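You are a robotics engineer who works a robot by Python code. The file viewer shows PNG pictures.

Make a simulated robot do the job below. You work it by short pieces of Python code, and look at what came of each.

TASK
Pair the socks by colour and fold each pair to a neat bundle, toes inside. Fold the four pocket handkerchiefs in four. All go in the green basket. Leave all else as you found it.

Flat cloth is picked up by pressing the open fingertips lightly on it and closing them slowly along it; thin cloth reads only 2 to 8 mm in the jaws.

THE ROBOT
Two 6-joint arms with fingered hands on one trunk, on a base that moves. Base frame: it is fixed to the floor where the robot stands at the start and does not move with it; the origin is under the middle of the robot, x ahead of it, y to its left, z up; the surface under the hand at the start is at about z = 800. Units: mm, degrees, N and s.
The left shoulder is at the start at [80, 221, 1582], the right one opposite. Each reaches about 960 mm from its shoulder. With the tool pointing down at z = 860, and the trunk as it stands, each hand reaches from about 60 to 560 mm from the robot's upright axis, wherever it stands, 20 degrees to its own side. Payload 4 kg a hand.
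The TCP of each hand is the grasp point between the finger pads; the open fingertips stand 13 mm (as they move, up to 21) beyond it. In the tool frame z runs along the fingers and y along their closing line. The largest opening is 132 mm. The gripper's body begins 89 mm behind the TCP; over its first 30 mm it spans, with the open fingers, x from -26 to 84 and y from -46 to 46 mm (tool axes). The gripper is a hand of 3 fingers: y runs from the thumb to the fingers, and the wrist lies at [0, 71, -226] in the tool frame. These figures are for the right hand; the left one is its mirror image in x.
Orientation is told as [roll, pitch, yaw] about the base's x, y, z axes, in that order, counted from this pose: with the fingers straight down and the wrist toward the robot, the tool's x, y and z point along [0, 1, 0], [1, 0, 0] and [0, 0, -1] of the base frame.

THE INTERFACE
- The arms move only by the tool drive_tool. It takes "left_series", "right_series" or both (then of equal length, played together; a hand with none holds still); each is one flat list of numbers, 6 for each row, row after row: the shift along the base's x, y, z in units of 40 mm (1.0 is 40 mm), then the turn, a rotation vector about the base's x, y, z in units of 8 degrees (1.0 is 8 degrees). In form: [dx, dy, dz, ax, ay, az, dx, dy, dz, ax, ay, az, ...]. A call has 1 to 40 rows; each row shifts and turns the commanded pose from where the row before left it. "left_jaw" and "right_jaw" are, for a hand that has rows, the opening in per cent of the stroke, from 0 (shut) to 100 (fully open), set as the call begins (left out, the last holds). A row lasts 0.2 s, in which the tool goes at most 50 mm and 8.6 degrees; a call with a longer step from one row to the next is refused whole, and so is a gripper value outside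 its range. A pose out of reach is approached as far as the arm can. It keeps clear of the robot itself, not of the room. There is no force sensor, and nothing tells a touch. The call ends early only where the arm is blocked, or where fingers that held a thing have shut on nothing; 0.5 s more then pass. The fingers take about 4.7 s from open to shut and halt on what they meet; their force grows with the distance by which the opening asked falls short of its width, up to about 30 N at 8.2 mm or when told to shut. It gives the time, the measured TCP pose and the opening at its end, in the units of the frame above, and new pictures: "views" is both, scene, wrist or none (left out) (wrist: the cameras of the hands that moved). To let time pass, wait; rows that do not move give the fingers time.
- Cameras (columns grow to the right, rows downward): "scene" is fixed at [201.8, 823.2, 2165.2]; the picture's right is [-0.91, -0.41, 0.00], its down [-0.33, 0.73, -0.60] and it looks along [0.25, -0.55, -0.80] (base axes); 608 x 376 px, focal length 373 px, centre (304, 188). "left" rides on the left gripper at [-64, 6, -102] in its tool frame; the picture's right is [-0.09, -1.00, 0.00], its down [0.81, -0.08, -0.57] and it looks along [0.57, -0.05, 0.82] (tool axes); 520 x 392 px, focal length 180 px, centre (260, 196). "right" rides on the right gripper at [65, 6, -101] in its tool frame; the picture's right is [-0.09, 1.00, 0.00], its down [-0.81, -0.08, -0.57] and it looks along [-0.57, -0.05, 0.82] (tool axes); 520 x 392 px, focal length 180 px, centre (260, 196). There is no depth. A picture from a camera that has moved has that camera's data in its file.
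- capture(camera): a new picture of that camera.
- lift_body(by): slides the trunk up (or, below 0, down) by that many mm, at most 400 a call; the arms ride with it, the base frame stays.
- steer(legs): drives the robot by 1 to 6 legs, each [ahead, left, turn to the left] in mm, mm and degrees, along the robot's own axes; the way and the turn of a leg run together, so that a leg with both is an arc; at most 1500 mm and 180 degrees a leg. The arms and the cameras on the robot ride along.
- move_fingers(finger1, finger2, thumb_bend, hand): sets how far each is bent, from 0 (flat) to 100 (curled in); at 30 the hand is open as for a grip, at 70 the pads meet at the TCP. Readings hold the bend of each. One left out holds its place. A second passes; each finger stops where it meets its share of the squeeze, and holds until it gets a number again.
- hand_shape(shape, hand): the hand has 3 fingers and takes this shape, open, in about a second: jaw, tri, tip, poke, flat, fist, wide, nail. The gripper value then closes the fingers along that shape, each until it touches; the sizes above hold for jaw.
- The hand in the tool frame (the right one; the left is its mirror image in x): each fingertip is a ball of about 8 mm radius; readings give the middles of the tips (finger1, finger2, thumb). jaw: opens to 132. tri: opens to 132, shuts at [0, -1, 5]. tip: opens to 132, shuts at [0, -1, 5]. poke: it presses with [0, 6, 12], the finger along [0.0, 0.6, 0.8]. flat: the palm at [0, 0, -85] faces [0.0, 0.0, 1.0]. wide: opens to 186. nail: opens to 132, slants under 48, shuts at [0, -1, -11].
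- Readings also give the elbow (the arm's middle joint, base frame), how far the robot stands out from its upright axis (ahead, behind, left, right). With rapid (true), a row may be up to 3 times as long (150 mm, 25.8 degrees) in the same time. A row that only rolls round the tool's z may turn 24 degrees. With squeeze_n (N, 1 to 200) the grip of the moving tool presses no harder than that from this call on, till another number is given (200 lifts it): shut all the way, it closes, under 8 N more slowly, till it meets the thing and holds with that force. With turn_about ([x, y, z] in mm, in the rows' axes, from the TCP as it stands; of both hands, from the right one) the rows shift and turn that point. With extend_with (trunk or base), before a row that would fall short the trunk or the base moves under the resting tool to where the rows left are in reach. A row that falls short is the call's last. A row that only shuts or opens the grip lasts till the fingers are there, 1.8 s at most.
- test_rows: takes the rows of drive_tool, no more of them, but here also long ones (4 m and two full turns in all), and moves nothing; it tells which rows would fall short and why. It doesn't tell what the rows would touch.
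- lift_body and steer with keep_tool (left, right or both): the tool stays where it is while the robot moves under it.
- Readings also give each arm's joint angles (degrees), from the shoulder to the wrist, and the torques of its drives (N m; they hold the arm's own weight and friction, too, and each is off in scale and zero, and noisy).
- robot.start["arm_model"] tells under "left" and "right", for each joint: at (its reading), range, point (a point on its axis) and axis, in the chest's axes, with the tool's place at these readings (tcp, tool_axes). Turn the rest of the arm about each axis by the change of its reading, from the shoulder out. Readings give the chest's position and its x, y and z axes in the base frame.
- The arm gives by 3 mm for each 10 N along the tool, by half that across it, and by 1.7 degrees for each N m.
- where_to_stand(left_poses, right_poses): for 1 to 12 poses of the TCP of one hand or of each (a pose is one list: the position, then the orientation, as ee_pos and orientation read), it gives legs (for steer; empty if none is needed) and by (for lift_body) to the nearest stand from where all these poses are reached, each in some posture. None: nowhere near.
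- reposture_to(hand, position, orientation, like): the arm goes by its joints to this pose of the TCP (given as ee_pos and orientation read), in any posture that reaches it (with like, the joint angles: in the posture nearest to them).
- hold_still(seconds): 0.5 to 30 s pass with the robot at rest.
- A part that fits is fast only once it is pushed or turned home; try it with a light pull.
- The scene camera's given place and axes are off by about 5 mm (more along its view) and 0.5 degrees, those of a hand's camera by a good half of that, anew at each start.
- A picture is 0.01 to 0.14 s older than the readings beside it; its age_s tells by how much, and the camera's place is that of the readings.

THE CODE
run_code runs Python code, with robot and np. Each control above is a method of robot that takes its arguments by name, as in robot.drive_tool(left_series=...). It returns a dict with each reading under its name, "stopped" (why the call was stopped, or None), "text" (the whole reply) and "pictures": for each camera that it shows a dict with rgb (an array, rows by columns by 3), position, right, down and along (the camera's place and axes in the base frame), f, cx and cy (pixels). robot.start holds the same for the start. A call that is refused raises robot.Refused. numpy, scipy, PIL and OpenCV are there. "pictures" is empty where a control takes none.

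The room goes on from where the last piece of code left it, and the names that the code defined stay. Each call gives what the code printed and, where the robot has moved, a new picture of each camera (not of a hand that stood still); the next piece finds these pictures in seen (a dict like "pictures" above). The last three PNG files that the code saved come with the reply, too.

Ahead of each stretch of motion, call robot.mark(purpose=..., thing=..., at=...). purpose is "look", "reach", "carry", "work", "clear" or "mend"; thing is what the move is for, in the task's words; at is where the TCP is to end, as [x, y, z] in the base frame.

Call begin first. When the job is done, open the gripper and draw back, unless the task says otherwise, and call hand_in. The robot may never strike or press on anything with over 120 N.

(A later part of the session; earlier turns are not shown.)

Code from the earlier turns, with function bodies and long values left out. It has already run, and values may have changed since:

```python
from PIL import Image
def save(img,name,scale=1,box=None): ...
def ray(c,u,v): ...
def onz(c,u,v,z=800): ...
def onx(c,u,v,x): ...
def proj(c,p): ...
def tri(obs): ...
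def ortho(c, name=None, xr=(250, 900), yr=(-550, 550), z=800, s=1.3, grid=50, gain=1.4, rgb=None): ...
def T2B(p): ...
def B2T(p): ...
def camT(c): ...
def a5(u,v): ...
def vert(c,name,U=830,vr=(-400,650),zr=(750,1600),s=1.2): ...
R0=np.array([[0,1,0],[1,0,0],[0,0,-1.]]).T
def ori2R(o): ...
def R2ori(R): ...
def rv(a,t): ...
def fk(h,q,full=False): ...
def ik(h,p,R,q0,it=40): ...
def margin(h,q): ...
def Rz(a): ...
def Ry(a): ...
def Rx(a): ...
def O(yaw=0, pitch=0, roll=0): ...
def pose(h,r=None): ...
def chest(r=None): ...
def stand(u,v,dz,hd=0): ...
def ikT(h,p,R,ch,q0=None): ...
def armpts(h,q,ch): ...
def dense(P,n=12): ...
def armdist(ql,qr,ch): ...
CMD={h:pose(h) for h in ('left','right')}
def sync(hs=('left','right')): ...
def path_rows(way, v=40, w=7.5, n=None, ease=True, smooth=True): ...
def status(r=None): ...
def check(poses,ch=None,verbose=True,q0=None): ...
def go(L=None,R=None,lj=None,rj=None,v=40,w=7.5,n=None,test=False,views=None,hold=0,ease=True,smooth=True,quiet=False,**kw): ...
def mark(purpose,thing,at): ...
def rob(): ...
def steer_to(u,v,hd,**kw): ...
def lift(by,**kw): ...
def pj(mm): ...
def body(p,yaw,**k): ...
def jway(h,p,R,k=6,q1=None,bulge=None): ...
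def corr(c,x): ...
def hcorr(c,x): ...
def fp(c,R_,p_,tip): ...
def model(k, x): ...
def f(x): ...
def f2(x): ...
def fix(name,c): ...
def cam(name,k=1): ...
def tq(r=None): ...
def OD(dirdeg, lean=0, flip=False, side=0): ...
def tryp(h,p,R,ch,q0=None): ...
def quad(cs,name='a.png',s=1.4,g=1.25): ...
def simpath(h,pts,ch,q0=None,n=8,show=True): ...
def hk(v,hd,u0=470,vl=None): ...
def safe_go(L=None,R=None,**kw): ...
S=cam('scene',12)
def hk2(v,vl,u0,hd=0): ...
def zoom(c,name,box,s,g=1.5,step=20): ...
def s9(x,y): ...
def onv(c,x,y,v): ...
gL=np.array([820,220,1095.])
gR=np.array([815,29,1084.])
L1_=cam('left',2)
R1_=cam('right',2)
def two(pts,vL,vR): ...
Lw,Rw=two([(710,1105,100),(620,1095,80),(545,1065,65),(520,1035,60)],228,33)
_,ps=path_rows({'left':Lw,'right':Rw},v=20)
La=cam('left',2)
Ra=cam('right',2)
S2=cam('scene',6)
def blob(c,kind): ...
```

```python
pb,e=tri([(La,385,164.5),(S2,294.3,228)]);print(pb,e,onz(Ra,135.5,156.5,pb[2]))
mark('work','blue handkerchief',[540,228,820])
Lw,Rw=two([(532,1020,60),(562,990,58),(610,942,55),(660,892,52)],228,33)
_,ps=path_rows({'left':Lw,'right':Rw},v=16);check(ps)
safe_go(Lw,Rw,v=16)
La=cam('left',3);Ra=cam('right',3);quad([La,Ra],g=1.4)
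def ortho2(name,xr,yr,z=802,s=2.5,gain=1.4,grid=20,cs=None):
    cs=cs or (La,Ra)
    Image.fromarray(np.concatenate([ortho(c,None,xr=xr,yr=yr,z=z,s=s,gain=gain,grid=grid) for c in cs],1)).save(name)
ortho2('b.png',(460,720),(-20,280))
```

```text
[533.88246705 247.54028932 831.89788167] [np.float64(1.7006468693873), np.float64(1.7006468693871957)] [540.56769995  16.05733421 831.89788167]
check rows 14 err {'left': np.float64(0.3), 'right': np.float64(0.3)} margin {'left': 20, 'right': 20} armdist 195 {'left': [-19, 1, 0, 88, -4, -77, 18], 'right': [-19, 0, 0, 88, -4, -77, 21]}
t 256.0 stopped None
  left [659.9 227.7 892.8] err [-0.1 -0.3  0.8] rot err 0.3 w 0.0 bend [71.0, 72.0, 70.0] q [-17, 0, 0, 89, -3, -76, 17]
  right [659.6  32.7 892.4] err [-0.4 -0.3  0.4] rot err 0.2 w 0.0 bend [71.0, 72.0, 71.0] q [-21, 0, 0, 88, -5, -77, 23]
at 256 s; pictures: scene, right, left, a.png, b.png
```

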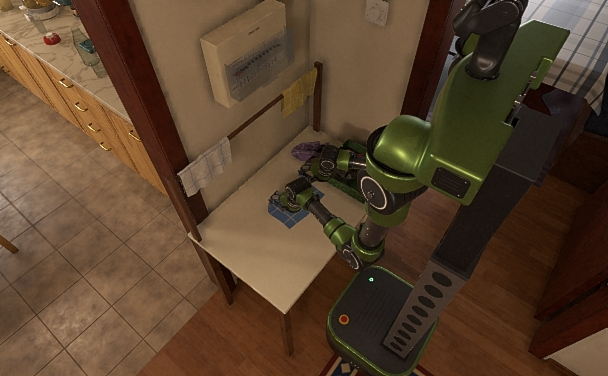

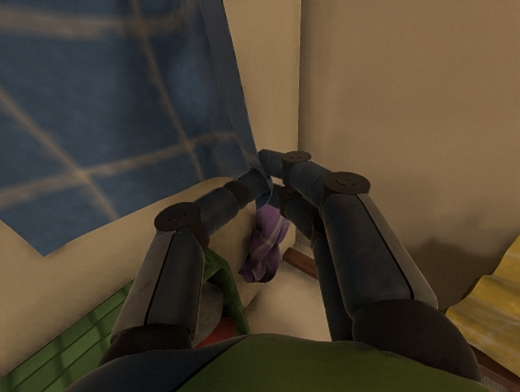

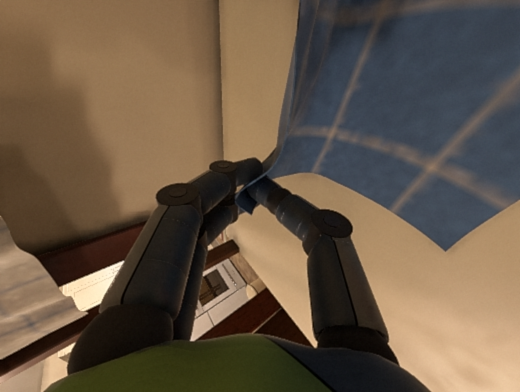

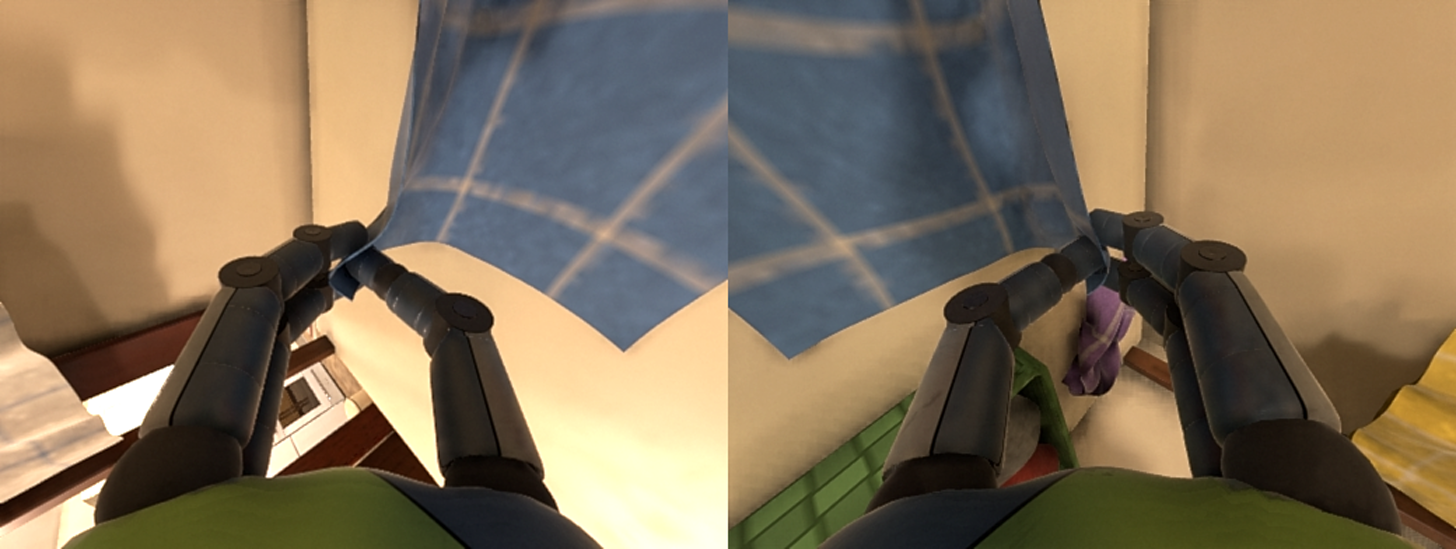

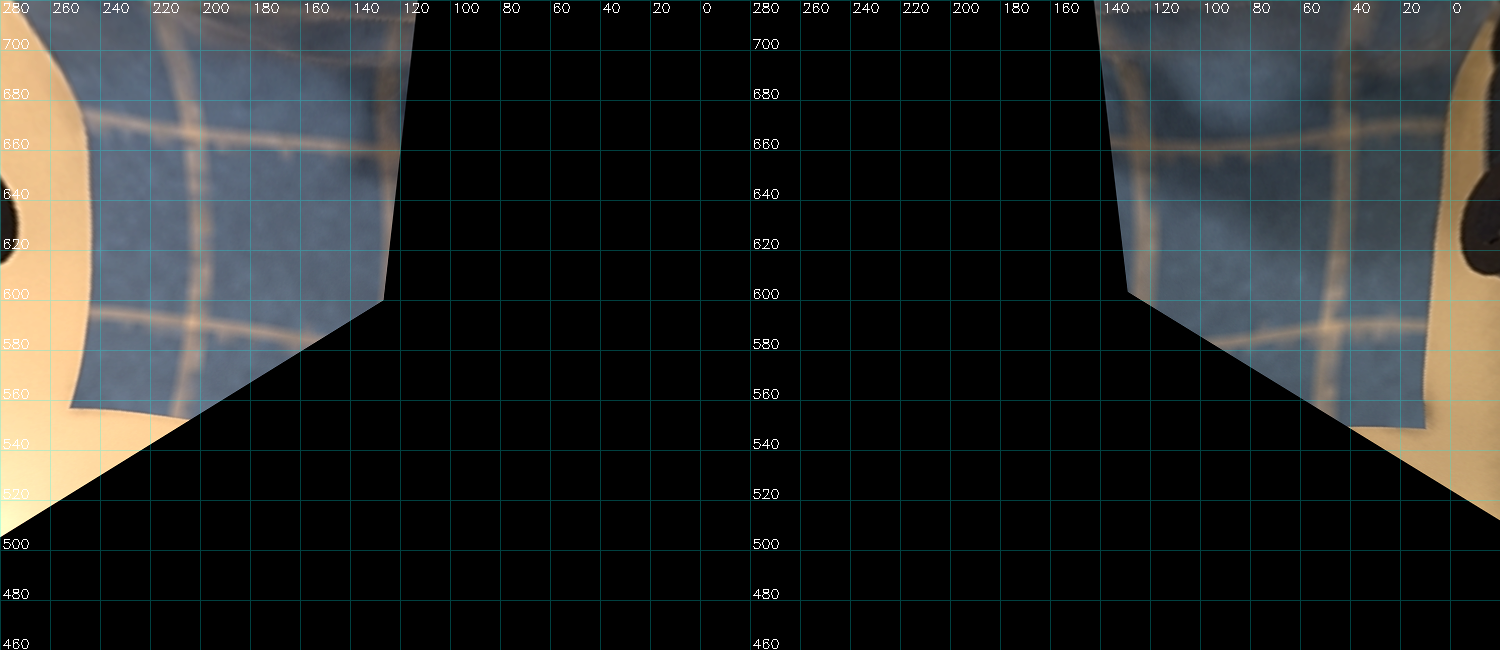

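```python
pts=[(668,884,50),(640,872,47),(605,848,42),(578,826,38)]
Lw=[([u+3,229,z],OD(0,p)) for u,z,p in pts];Rw=[([u-4,32,z],OD(0,p)) for u,z,p in pts]
safe_go(Lw,Rw,v=14);tq()
La=cam('left',3);Ra=cam('right',3);quad([La,Ra],g=1.4)
ortho2('b.png',(500,720),(-20,280),z=803)
```

```text
t 258.7 stopped None
  left [580.8 228.4 827.7] err [-0.2 -0.6  1.7] rot err 0.4 w 0.0 bend [71.0, 72.0, 70.0] q [-18, -4, 0, 86, 1, -83, 17]
  right [573.8  31.9 826.9] err [-0.2 -0.1  0.9] rot err 0.3 w 0.0 bend [71.0, 72.0, 72.0] q [-23, -4, 0, 86, 0, -83, 24]
    left tq [-1.69, 6.32, 0.11, 7.39, -0.01, 0.11, 0.11] tips [[-11.6, 3.6, 6.0], [12.2, 3.4, 4.8], [0.0, -2.4, 3.2]]
    right tq [-0.17, 6.56, -0.19, 5.57, 0.08, -0.02, 0.02] tips [[11.7, 3.2, 4.9], [-11.8, 2.4, 6.1], [0.3, -2.5, 1.6]]
at 259 s; pictures: scene, right, left, a.png, b.png
```

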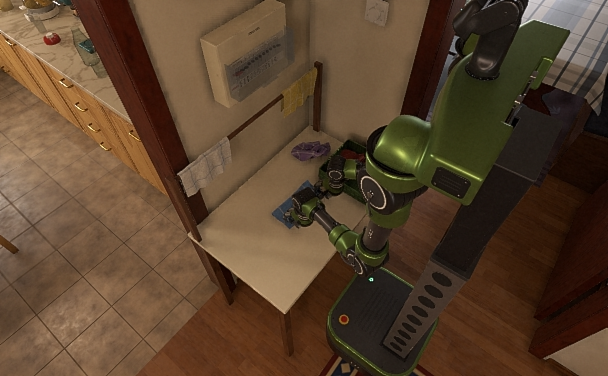

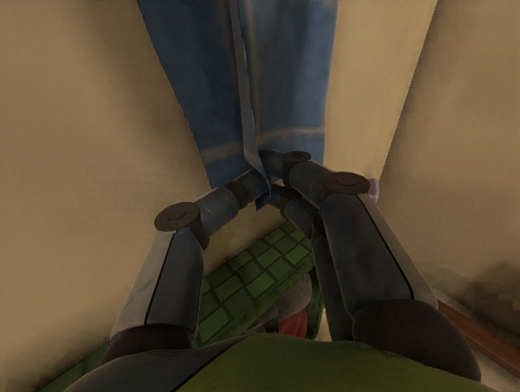

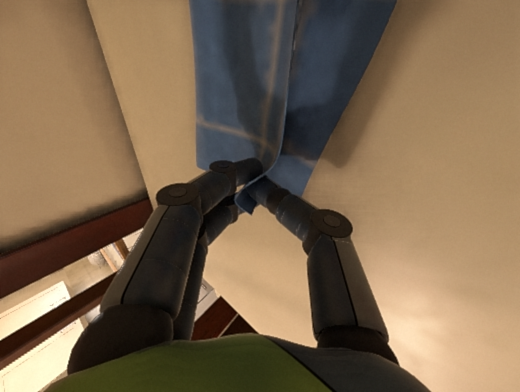

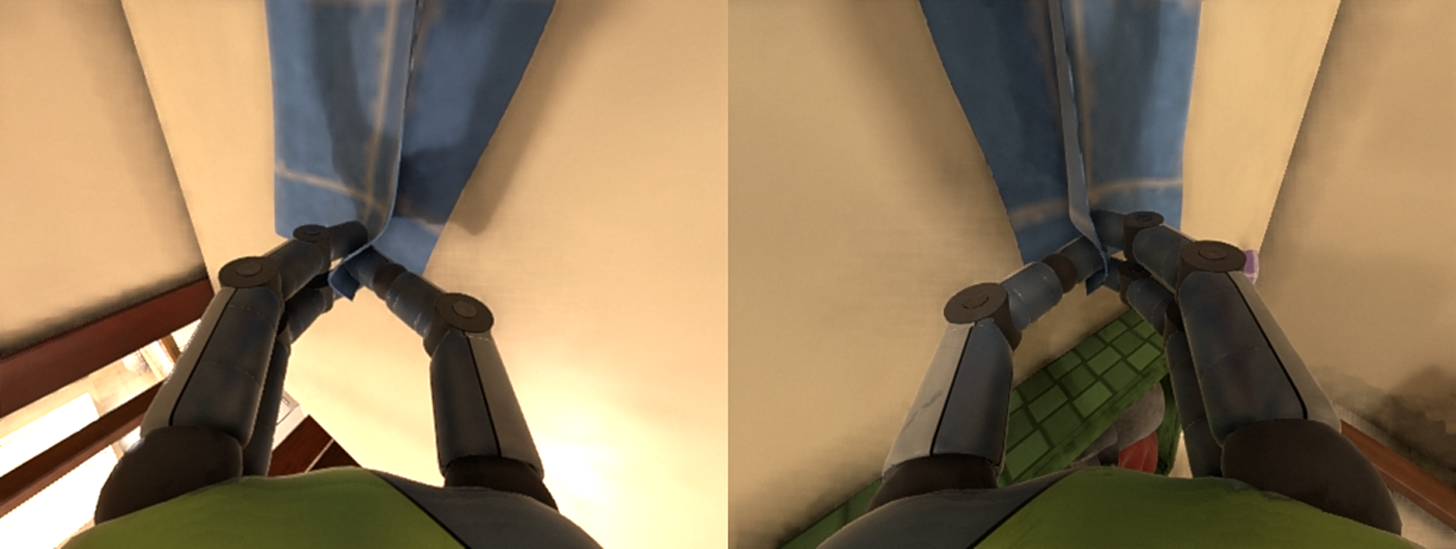

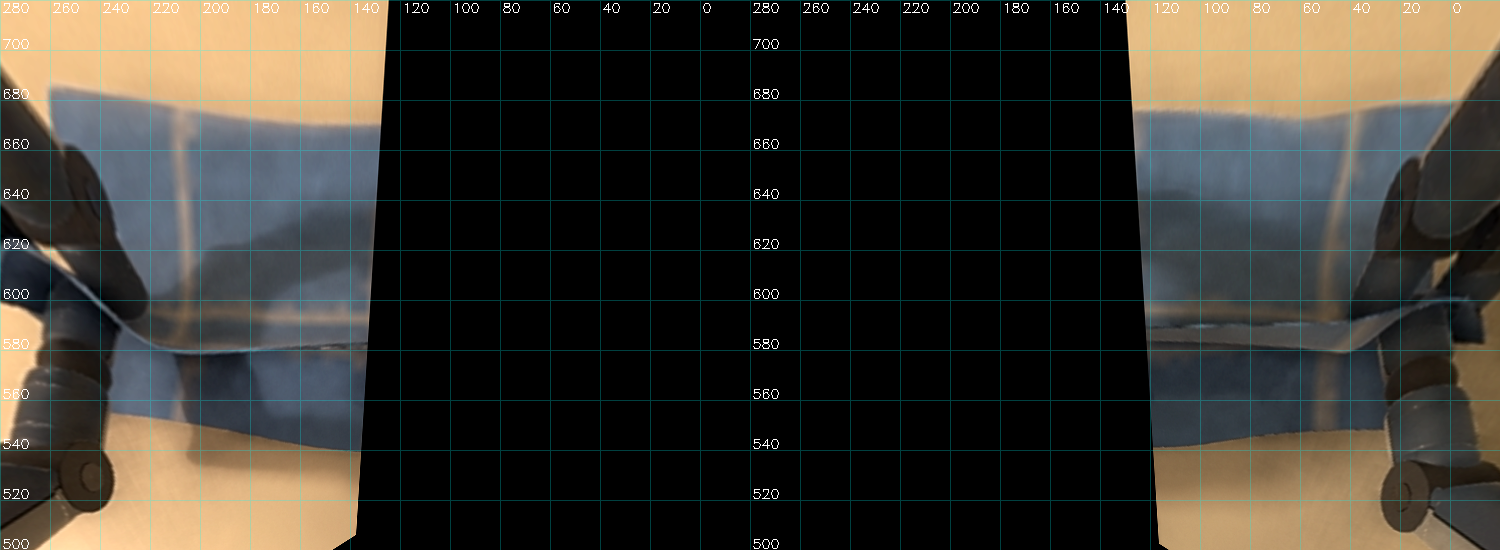

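```python
go([([574,230,826],None)],[([567,31,826],None)],n=1,quiet=True)
mark('clear','blue handkerchief',[520,230,850])
go([(None,None)],[(None,None)],lj=pj(14),rj=pj(14),n=1,hold=2,quiet=True)
L1_=cam('left',2);R1_=cam('right',2)
go([([535,231,828],None),([515,233,845],None),([520,245,900],OD(0,35))],[([528,30,828],None),([510,29,845],None),([520,25,900],OD(0,35))],v=14)
La=cam('left',3);Ra=cam('right',3);quad([L1_,R1_,La,Ra],g=1.4)
ortho2('b.png',(500,720),(-20,280),z=803)
S2=cam('scene',8);ortho(S2,'c.png',xr=(480,740),yr=(-40,300),z=803,s=3,grid=20,gain=1.6);
```

```text
t 263.5 stopped None
  left [519.7 244.5 901.4] err [-0.3 -0.5  1.4] rot err 0.3 w 14.4 bend [66.0, 66.0, 66.0] q [-18, -13, 0, 108, 2, -99, 17]
  right [519.9  24.9 900.8] err [-0.1 -0.1  0.8] rot err 0.4 w 14.4 bend [66.0, 66.0, 66.0] q [-25, -12, 0, 106, 2, -99, 26]
at 263 s; pictures: scene, right, left, a.png, b.png, c.png
```

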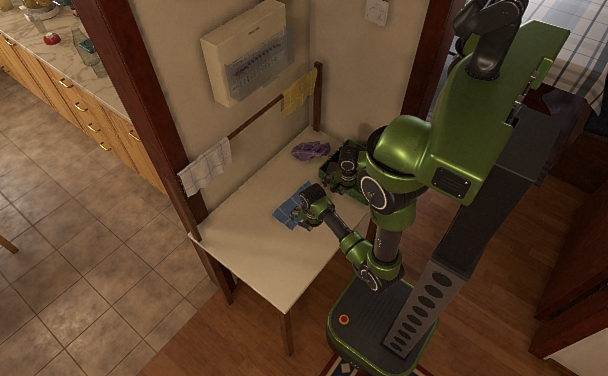

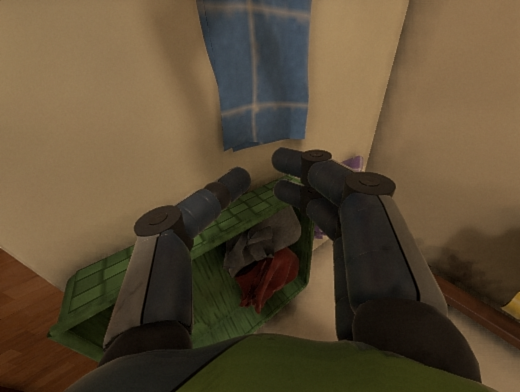

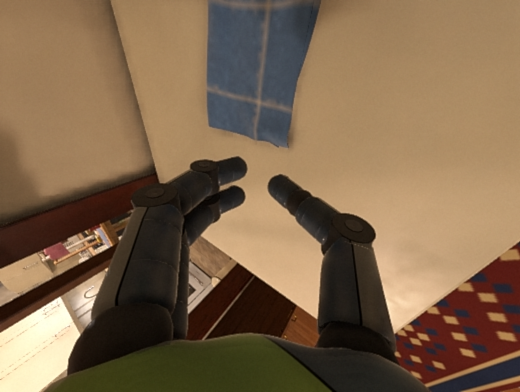

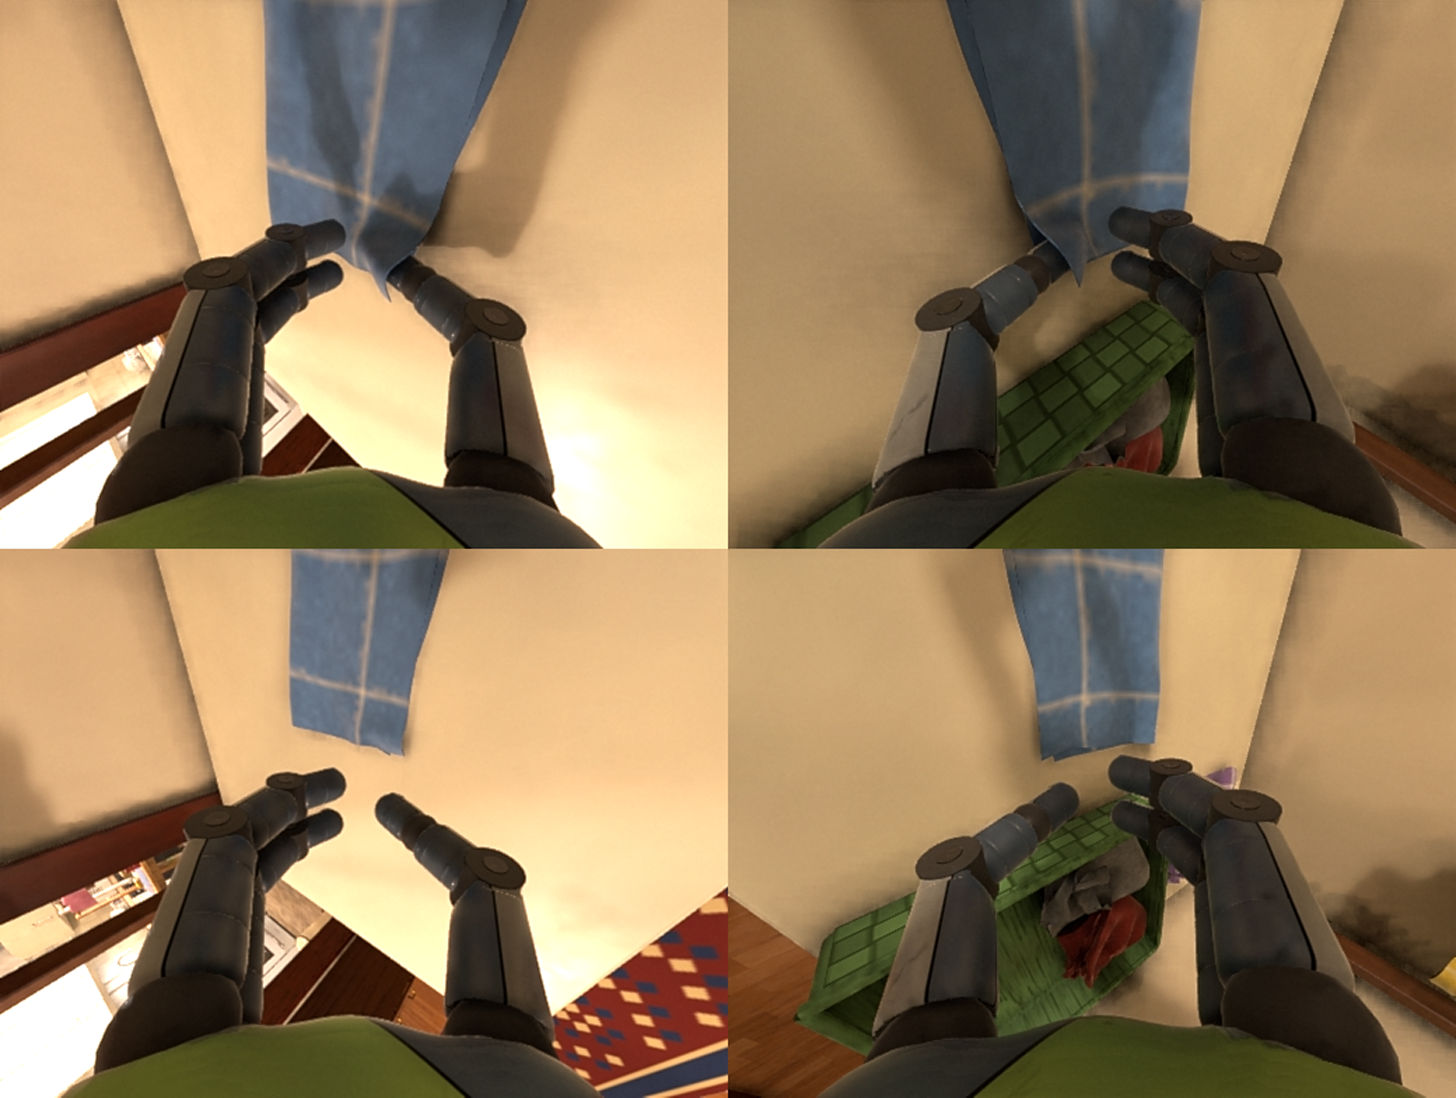

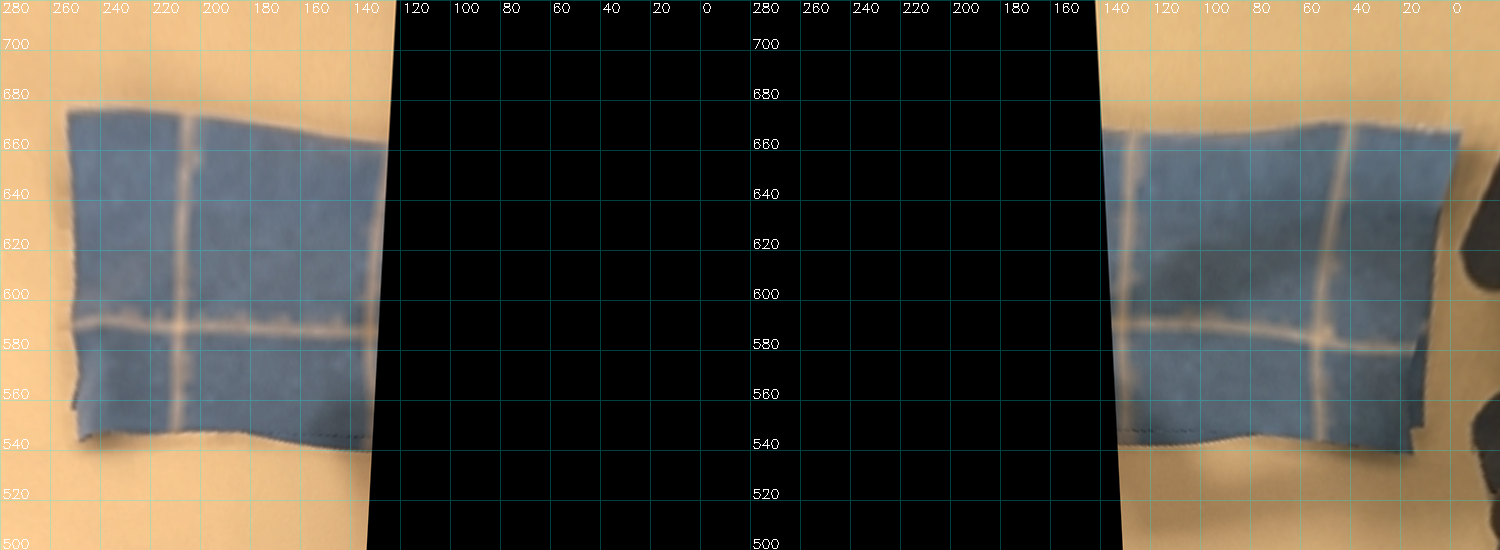

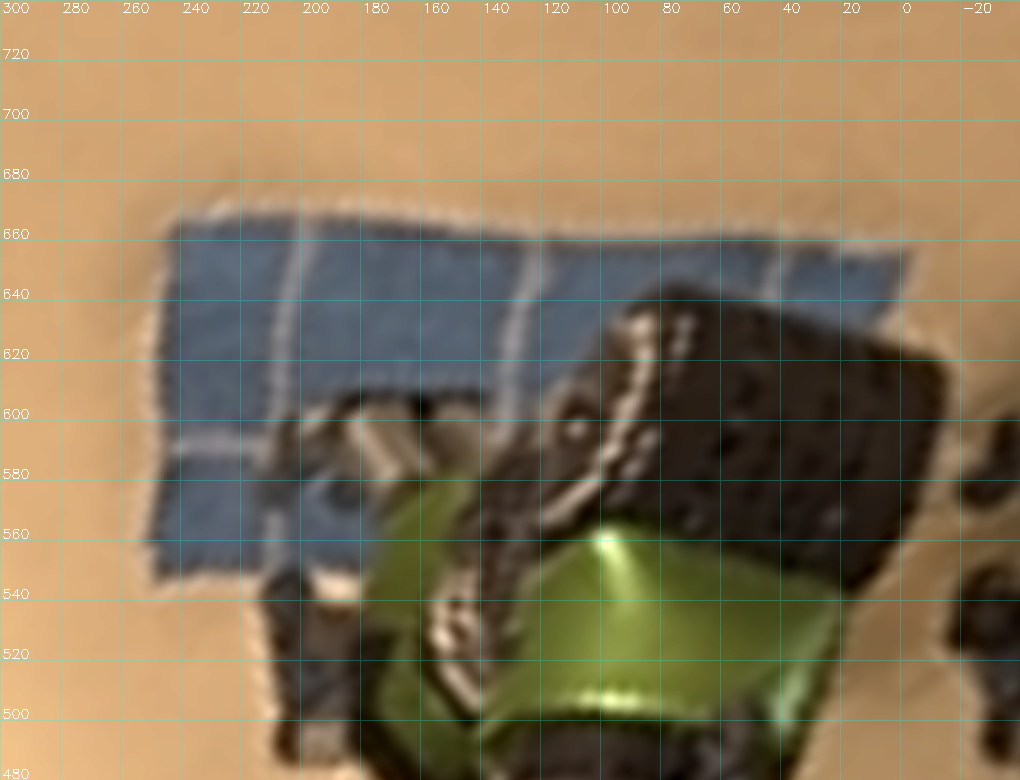

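```python
g=np.array([604,130,814.])
mark('reach','blue handkerchief',g)
Lw=[([560,340,930],OD(0,45)),([610,420,965],OD(0,60)),([620,425,970],OD(0,62))]
Rw=[([565,60,895],OD(-40,20)),([600,122,858],O(-85,3)),(g+[0,0,14],O(-90))]
_,ps=path_rows({'left':Lw,'right':Rw});check(ps)
safe_go(Lw,Rw,rj=pj(28),lj=pj(44))
Ra=cam('right',3)
ortho(Ra,'b.png',xr=(500,720),yr=(-20,280),z=803,s=3,grid=20);
```

```text
check rows 14 err {'left': np.float64(0.1), 'right': np.float64(0.0)} margin {'left': 16, 'right': 11} armdist 224 {'left': [14, -12, 0, 109, 6, -76, -16], 'right': [-19, 15, 0, 64, 41, -69, 98]}
t 266.9 stopped None
  left [619.4 424.3 971.6] err [-0.6 -0.7  1.6] rot err 0.3 w 43.3 bend [57.0, 57.0, 57.0] q [17, -12, 0, 109, 7, -75, -19]
  right [603.8 130.6 829. ] err [-0.2  0.6  1. ] rot err 0.2 w 27.7 bend [62.0, 62.0, 62.0] q [-20, 15, 0, 64, 40, -68, 100]
at 267 s; pictures: scene, right, left, b.png
```

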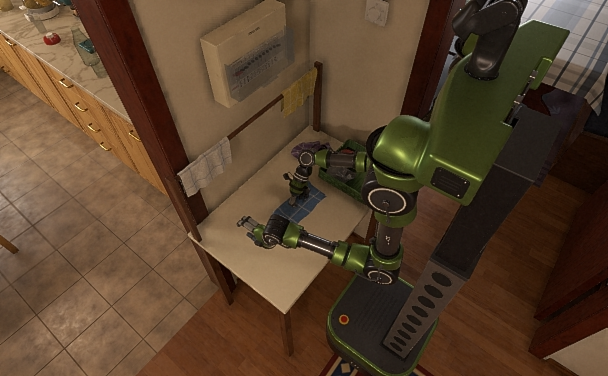

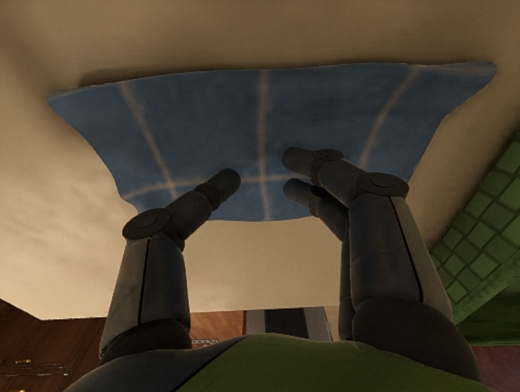

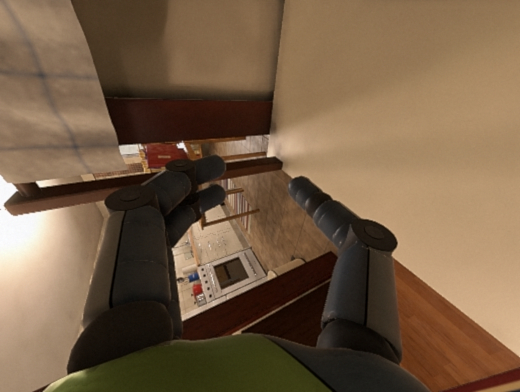

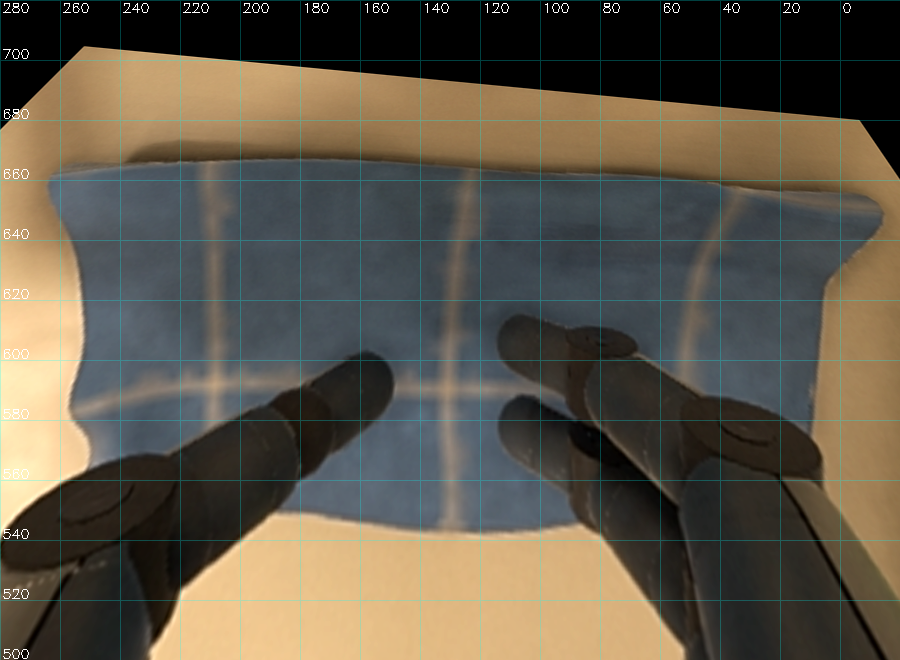

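```python
go(R=[(g,None)],v=5,ease=False);tq()
c1=cam('right',2)
go(R=[(None,None)],rj=0,n=1,hold=7);tq()
c2=cam('right',2)
mark('work','blue handkerchief',g+[0,0,150])
go(R=[(g+[0,0,35],None)],v=10,quiet=True)
c3=cam('right',2);quad([c1,c2,c3,c3],g=1.8)
S2=cam('scene',8);zoom(S2,'b.png',(255,160,345,240),11,g=1.7)
```

```text
t 268.0 stopped None
  left [619.3 424.3 971.6] err [-0.7 -0.7  1.6] rot err 0.3 w 43.3 bend [57.0, 57.0, 57.0] q [17, -12, 0, 109, 7, -75, -19]
  right [604.  130.8 815.4] err [0.  0.8 1.4] rot err 0.2 w 27.7 bend [62.0, 62.0, 62.0] q [-20, 16, 0, 60, 40, -65, 98]
    left tq [-1.45, 4.77, 0.15, 7.52, 0.14, 0.51, 0.08] tips [[-12.1, 29.9, 5.3], [11.8, 30.2, 5.2], [-0.1, -30.9, 3.9]]
    right tq [-0.07, 12.05, -0.19, 4.99, 0.36, 0.09, -0.11] tips [[12.2, 22.2, 4.6], [-11.4, 22.1, 4.6], [0.3, -22.7, 4.0]]
t 271.3 stopped None
  left [619.4 424.3 971.6] err [-0.6 -0.7  1.6] rot err 0.3 w 43.3 bend [57.0, 57.0, 57.0] q [17, -12, 0, 109, 7, -75, -19]
  right [604.  130.8 815.6] err [0.  0.8 1.6] rot err 0.2 w 0.0 bend [71.0, 71.0, 70.0] q [-20, 16, 0, 60, 40, -65, 98]
    left tq [-1.39, 4.68, 0.09, 7.87, 0.15, 0.46, 0.09] tips [[-12.1, 29.9, 5.3], [11.8, 30.2, 5.2], [-0.1, -30.9, 3.9]]
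    right tq [0.05, 11.2, -0.1, 4.3, 0.33, -0.12, -0.01] tips [[11.8, 4.7, 5.3], [-11.8, 3.8, 4.6], [-0.3, -4.9, 4.2]]
at 273 s; pictures: scene, right, a.png, b.png
```

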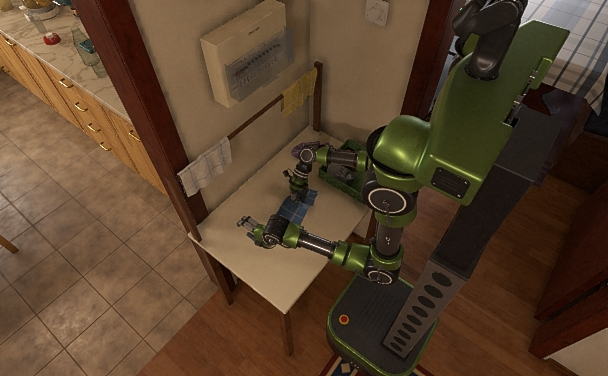

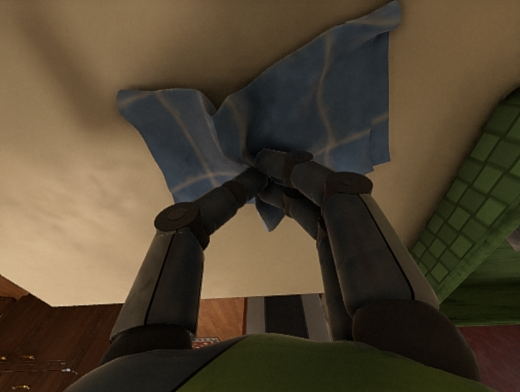

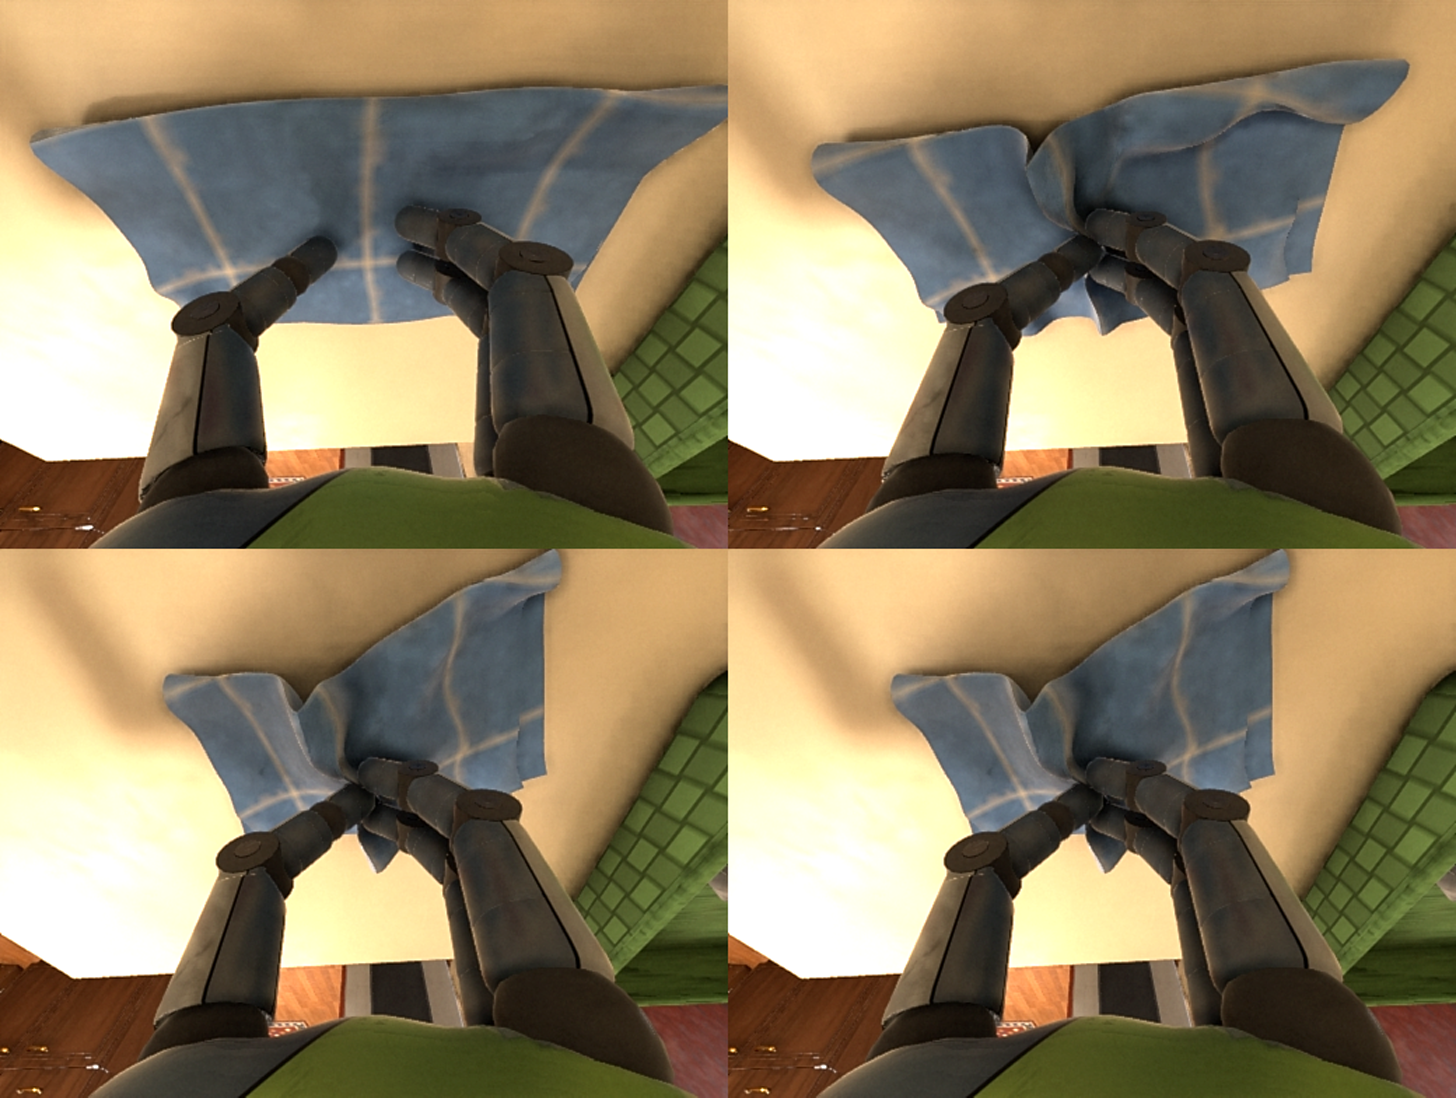

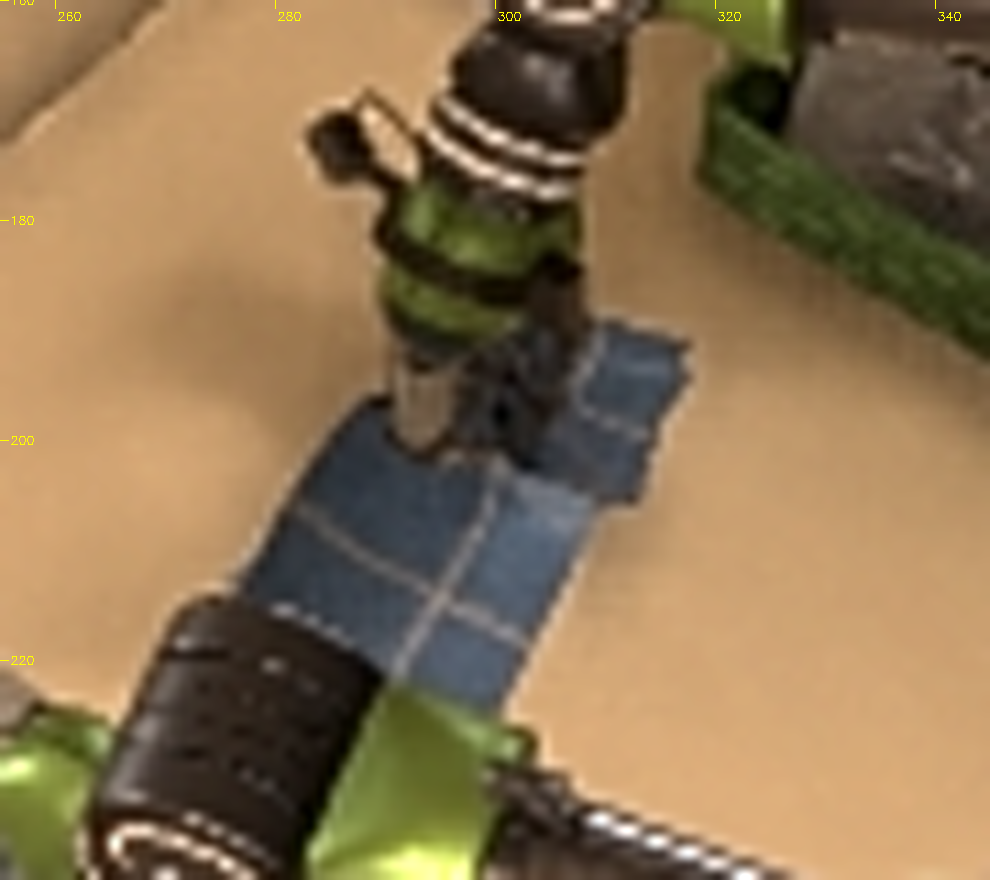

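```python
safe_go(R=[(g+[-5,0,100],None),(g+[-15,-5,150],None)],v=16)
robot.hold_still(seconds=0.5)
c3=cam('right',2);save(np.clip(c3['rgb']*2.0,0,255).astype(np.uint8),'a.png',4,(130,20,390,290))
S2=cam('scene',8);zoom(S2,'b.png',(260,150,350,235),11,g=1.7)
```

```text
t 275.7 stopped None
  left [619.4 424.3 971.6] err [-0.6 -0.7  1.6] rot err 0.3 w 43.3 bend [57.0, 57.0, 57.0] q [17, -12, 0, 109, 7, -75, -19]
  right [588.7 124.3 964.3] err [-0.3 -0.7  0.3] rot err 0.2 w 0.0 bend [71.0, 71.0, 70.0] q [-21, 10, 0, 93, 36, -87, 115]
at 277 s; pictures: scene, right, a.png, b.png
```

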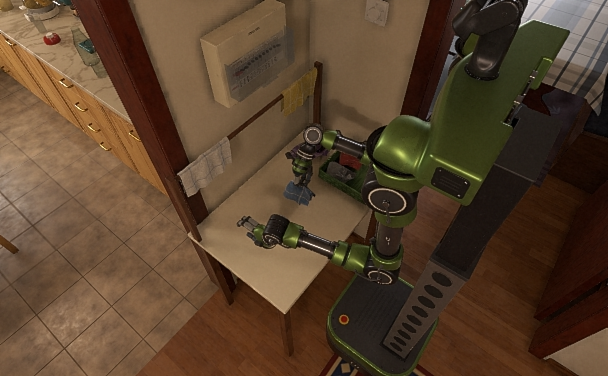

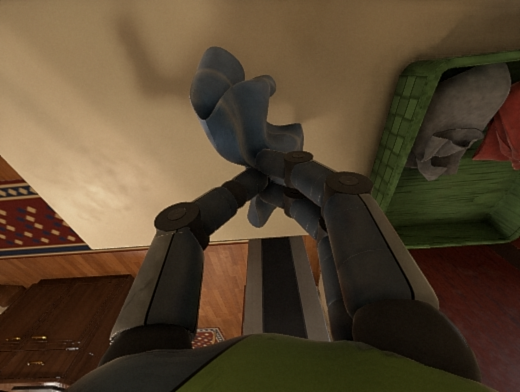

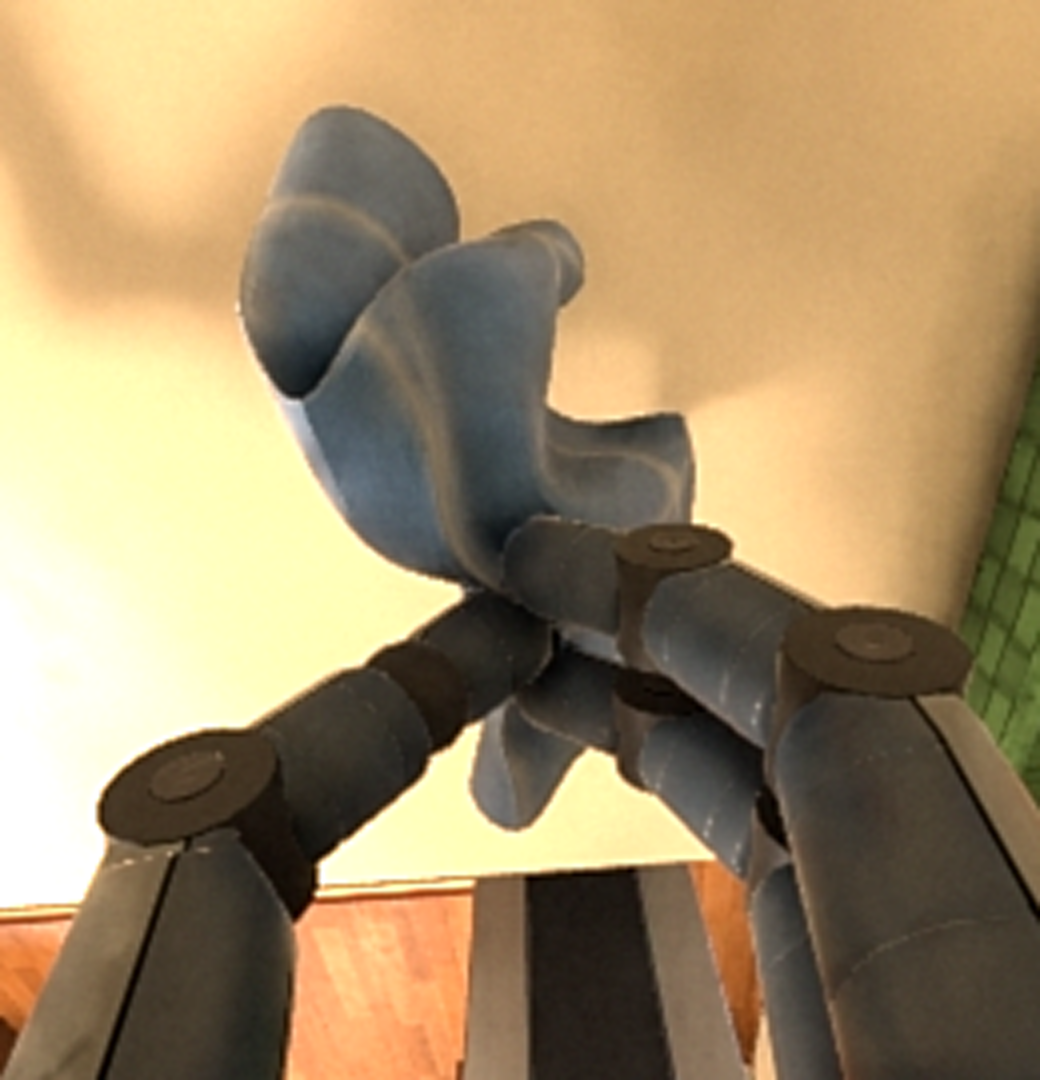

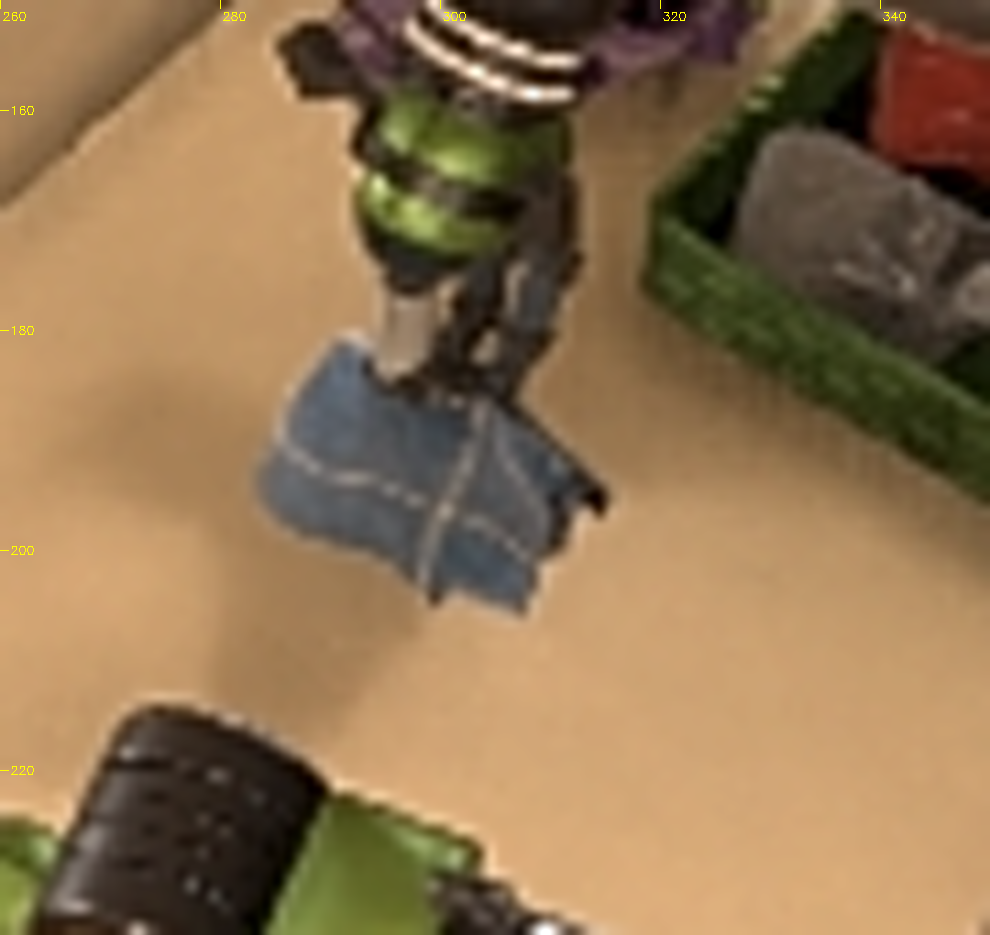

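```python
Rw=[([570,130,962],OD(-45,8)@np.eye(3)),([545,140,960],OD(0,28)),([500,150,958],O(45,18,8)),([450,150,950],OD(90,15))]
ps=go(R=Rw,test=True,w=8.2)
keep=dict(CMD);CMD['right']=Rw[-1]
Rw2=[([433,115,922],OD(90,20)),([431,60,890],OD(90,25)),([431,-60,886],None),([431,-115,880],None),([431,-158,852],None),([431,-182,831],None)]
_,ps2=path_rows({'right':Rw2},v=18);CMD.update(keep)
q=check(ps,verbose=False);check(ps2,q0=q);
```

```text
check rows 24 err {'right': np.float64(65.3)} margin {'right': 0} armdist 259 {'right': [-41, 0, 0, 105, -21, -115, -56]}
right hand would fall short: row 13, 14, 15, 16, 17, 18, 19, 20, 21, 22, 23 (row 13: joint 5 at its end (1 is at the shoulder); short by 3.0 mm and 4.0 degrees; the last pose is in reach with the trunk moved by 50.0 mm; with extend_with the robot looks for a place from which the rows are in reach)
right fingertips at the last pose, as now bent (base frame): [[462.0, 47.0, 947.0], [485.0, 41.0, 947.0], [472.0, 36.0, 946.0]]
check rows 22 err {'right': np.float64(20.8)} margin {'right': 0} armdist 277 {'right': [25, -14, 0, 98, -14, -78, -112]}
at 277 s; pictures: scene
```

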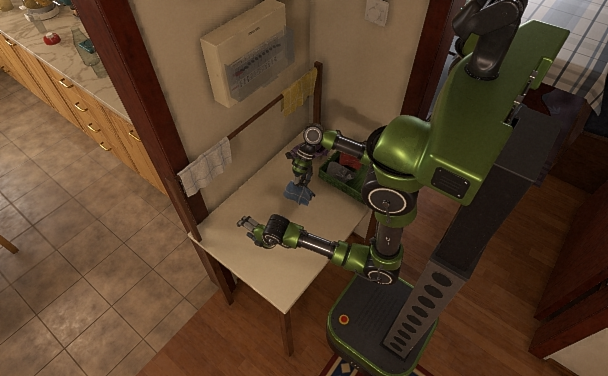

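```python
def OL(yaw,lean,d):
    # fingers spun by yaw, fingertips leaning by lean toward direction d
    return Rz(d)@Ry(-lean)@Rz(yaw-d)@R0
Rw=[([575,120,958],OL(-45,14,20)),([545,110,952],OL(0,27,25)),([495,100,948],OL(45,28,55)),([440,95,944],OL(90,26,90))]
ps=go(R=Rw,test=True,w=8.2)
keep=dict(CMD);CMD['right']=Rw[-1]
Rw2=[([433,72,918],OD(90,26)),([431,35,892],OD(90,26)),([431,-60,886],None),([431,-115,880],None),([431,-158,852],None),([431,-182,831],None)]
_,ps2=path_rows({'right':Rw2},v=18);CMD.update(keep)
q=check(ps,verbose=False);check(ps2,q0=q);
```

```text
check rows 24 err {'right': np.float64(12.5)} margin {'right': 0} armdist 313 {'right': [-29, -10, 0, 114, -13, -110, -64]}
right hand would fall short: row 15, 17 (row 15: joint 5 at its end (1 is at the shoulder); short by 5.0 mm and 4.0 degrees; another posture of the arm reaches the last pose; with extend_with the robot looks for a place from which the rows are in reach)
right fingertips at the last pose, as now bent (base frame): [[440.0, -3.0, 942.0], [463.0, -10.0, 942.0], [449.0, -14.0, 939.0]]
check rows 19 err {'right': np.float64(0.1)} margin {'right': 6} armdist 364 {'right': [26, -13, 0, 97, -13, -78, -113]}
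at 277 s; pictures: scene
```

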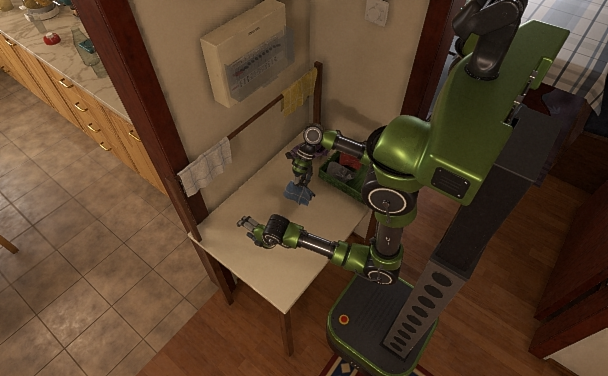

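```python
mark('carry','blue handkerchief',[431,-182,831])
Rw=[([575,120,958],OL(-45,16,20)),([545,110,950],OL(0,32,25)),([495,100,946],OL(45,35,52)),([440,95,942],OL(90,27,85))]
safe_go(R=Rw,w=8.2)
safe_go(R=[([433,72,918],OD(90,26)),([431,35,890],OD(90,26)),([431,-30,884],None)],v=16)
c1=cam('right',2)
save(np.clip(c1['rgb']*2.0,0,255).astype(np.uint8),'a.png',2.5)
S2=cam('scene',8);zoom(S2,'b.png',(290,140,400,235),9,g=1.7)
```

```text
t 282.0 stopped None
  left [619.4 424.3 971.5] err [-0.6 -0.7  1.5] rot err 0.3 w 43.3 bend [57.0, 57.0, 57.0] q [17, -12, 0, 109, 7, -75, -19]
  right [439.1  94.  943.1] err [-0.9 -1.   1.1] rot err 0.5 w 0.0 bend [72.0, 71.0, 70.0] q [-32, -11, 0, 115, -13, -108, -60]
t 285.0 stopped None
  left [619.4 424.3 971.5] err [-0.6 -0.7  1.5] rot err 0.3 w 43.3 bend [57.0, 57.0, 57.0] q [17, -12, 0, 108, 7, -75, -19]
  right [430.6 -30.5 885. ] err [-0.4 -0.5  1. ] rot err 0.3 w 0.0 bend [72.0, 71.0, 70.0] q [-9, -18, 0, 111, -14, -95, -81]
at 285 s; pictures: scene, right, a.png, b.png
```

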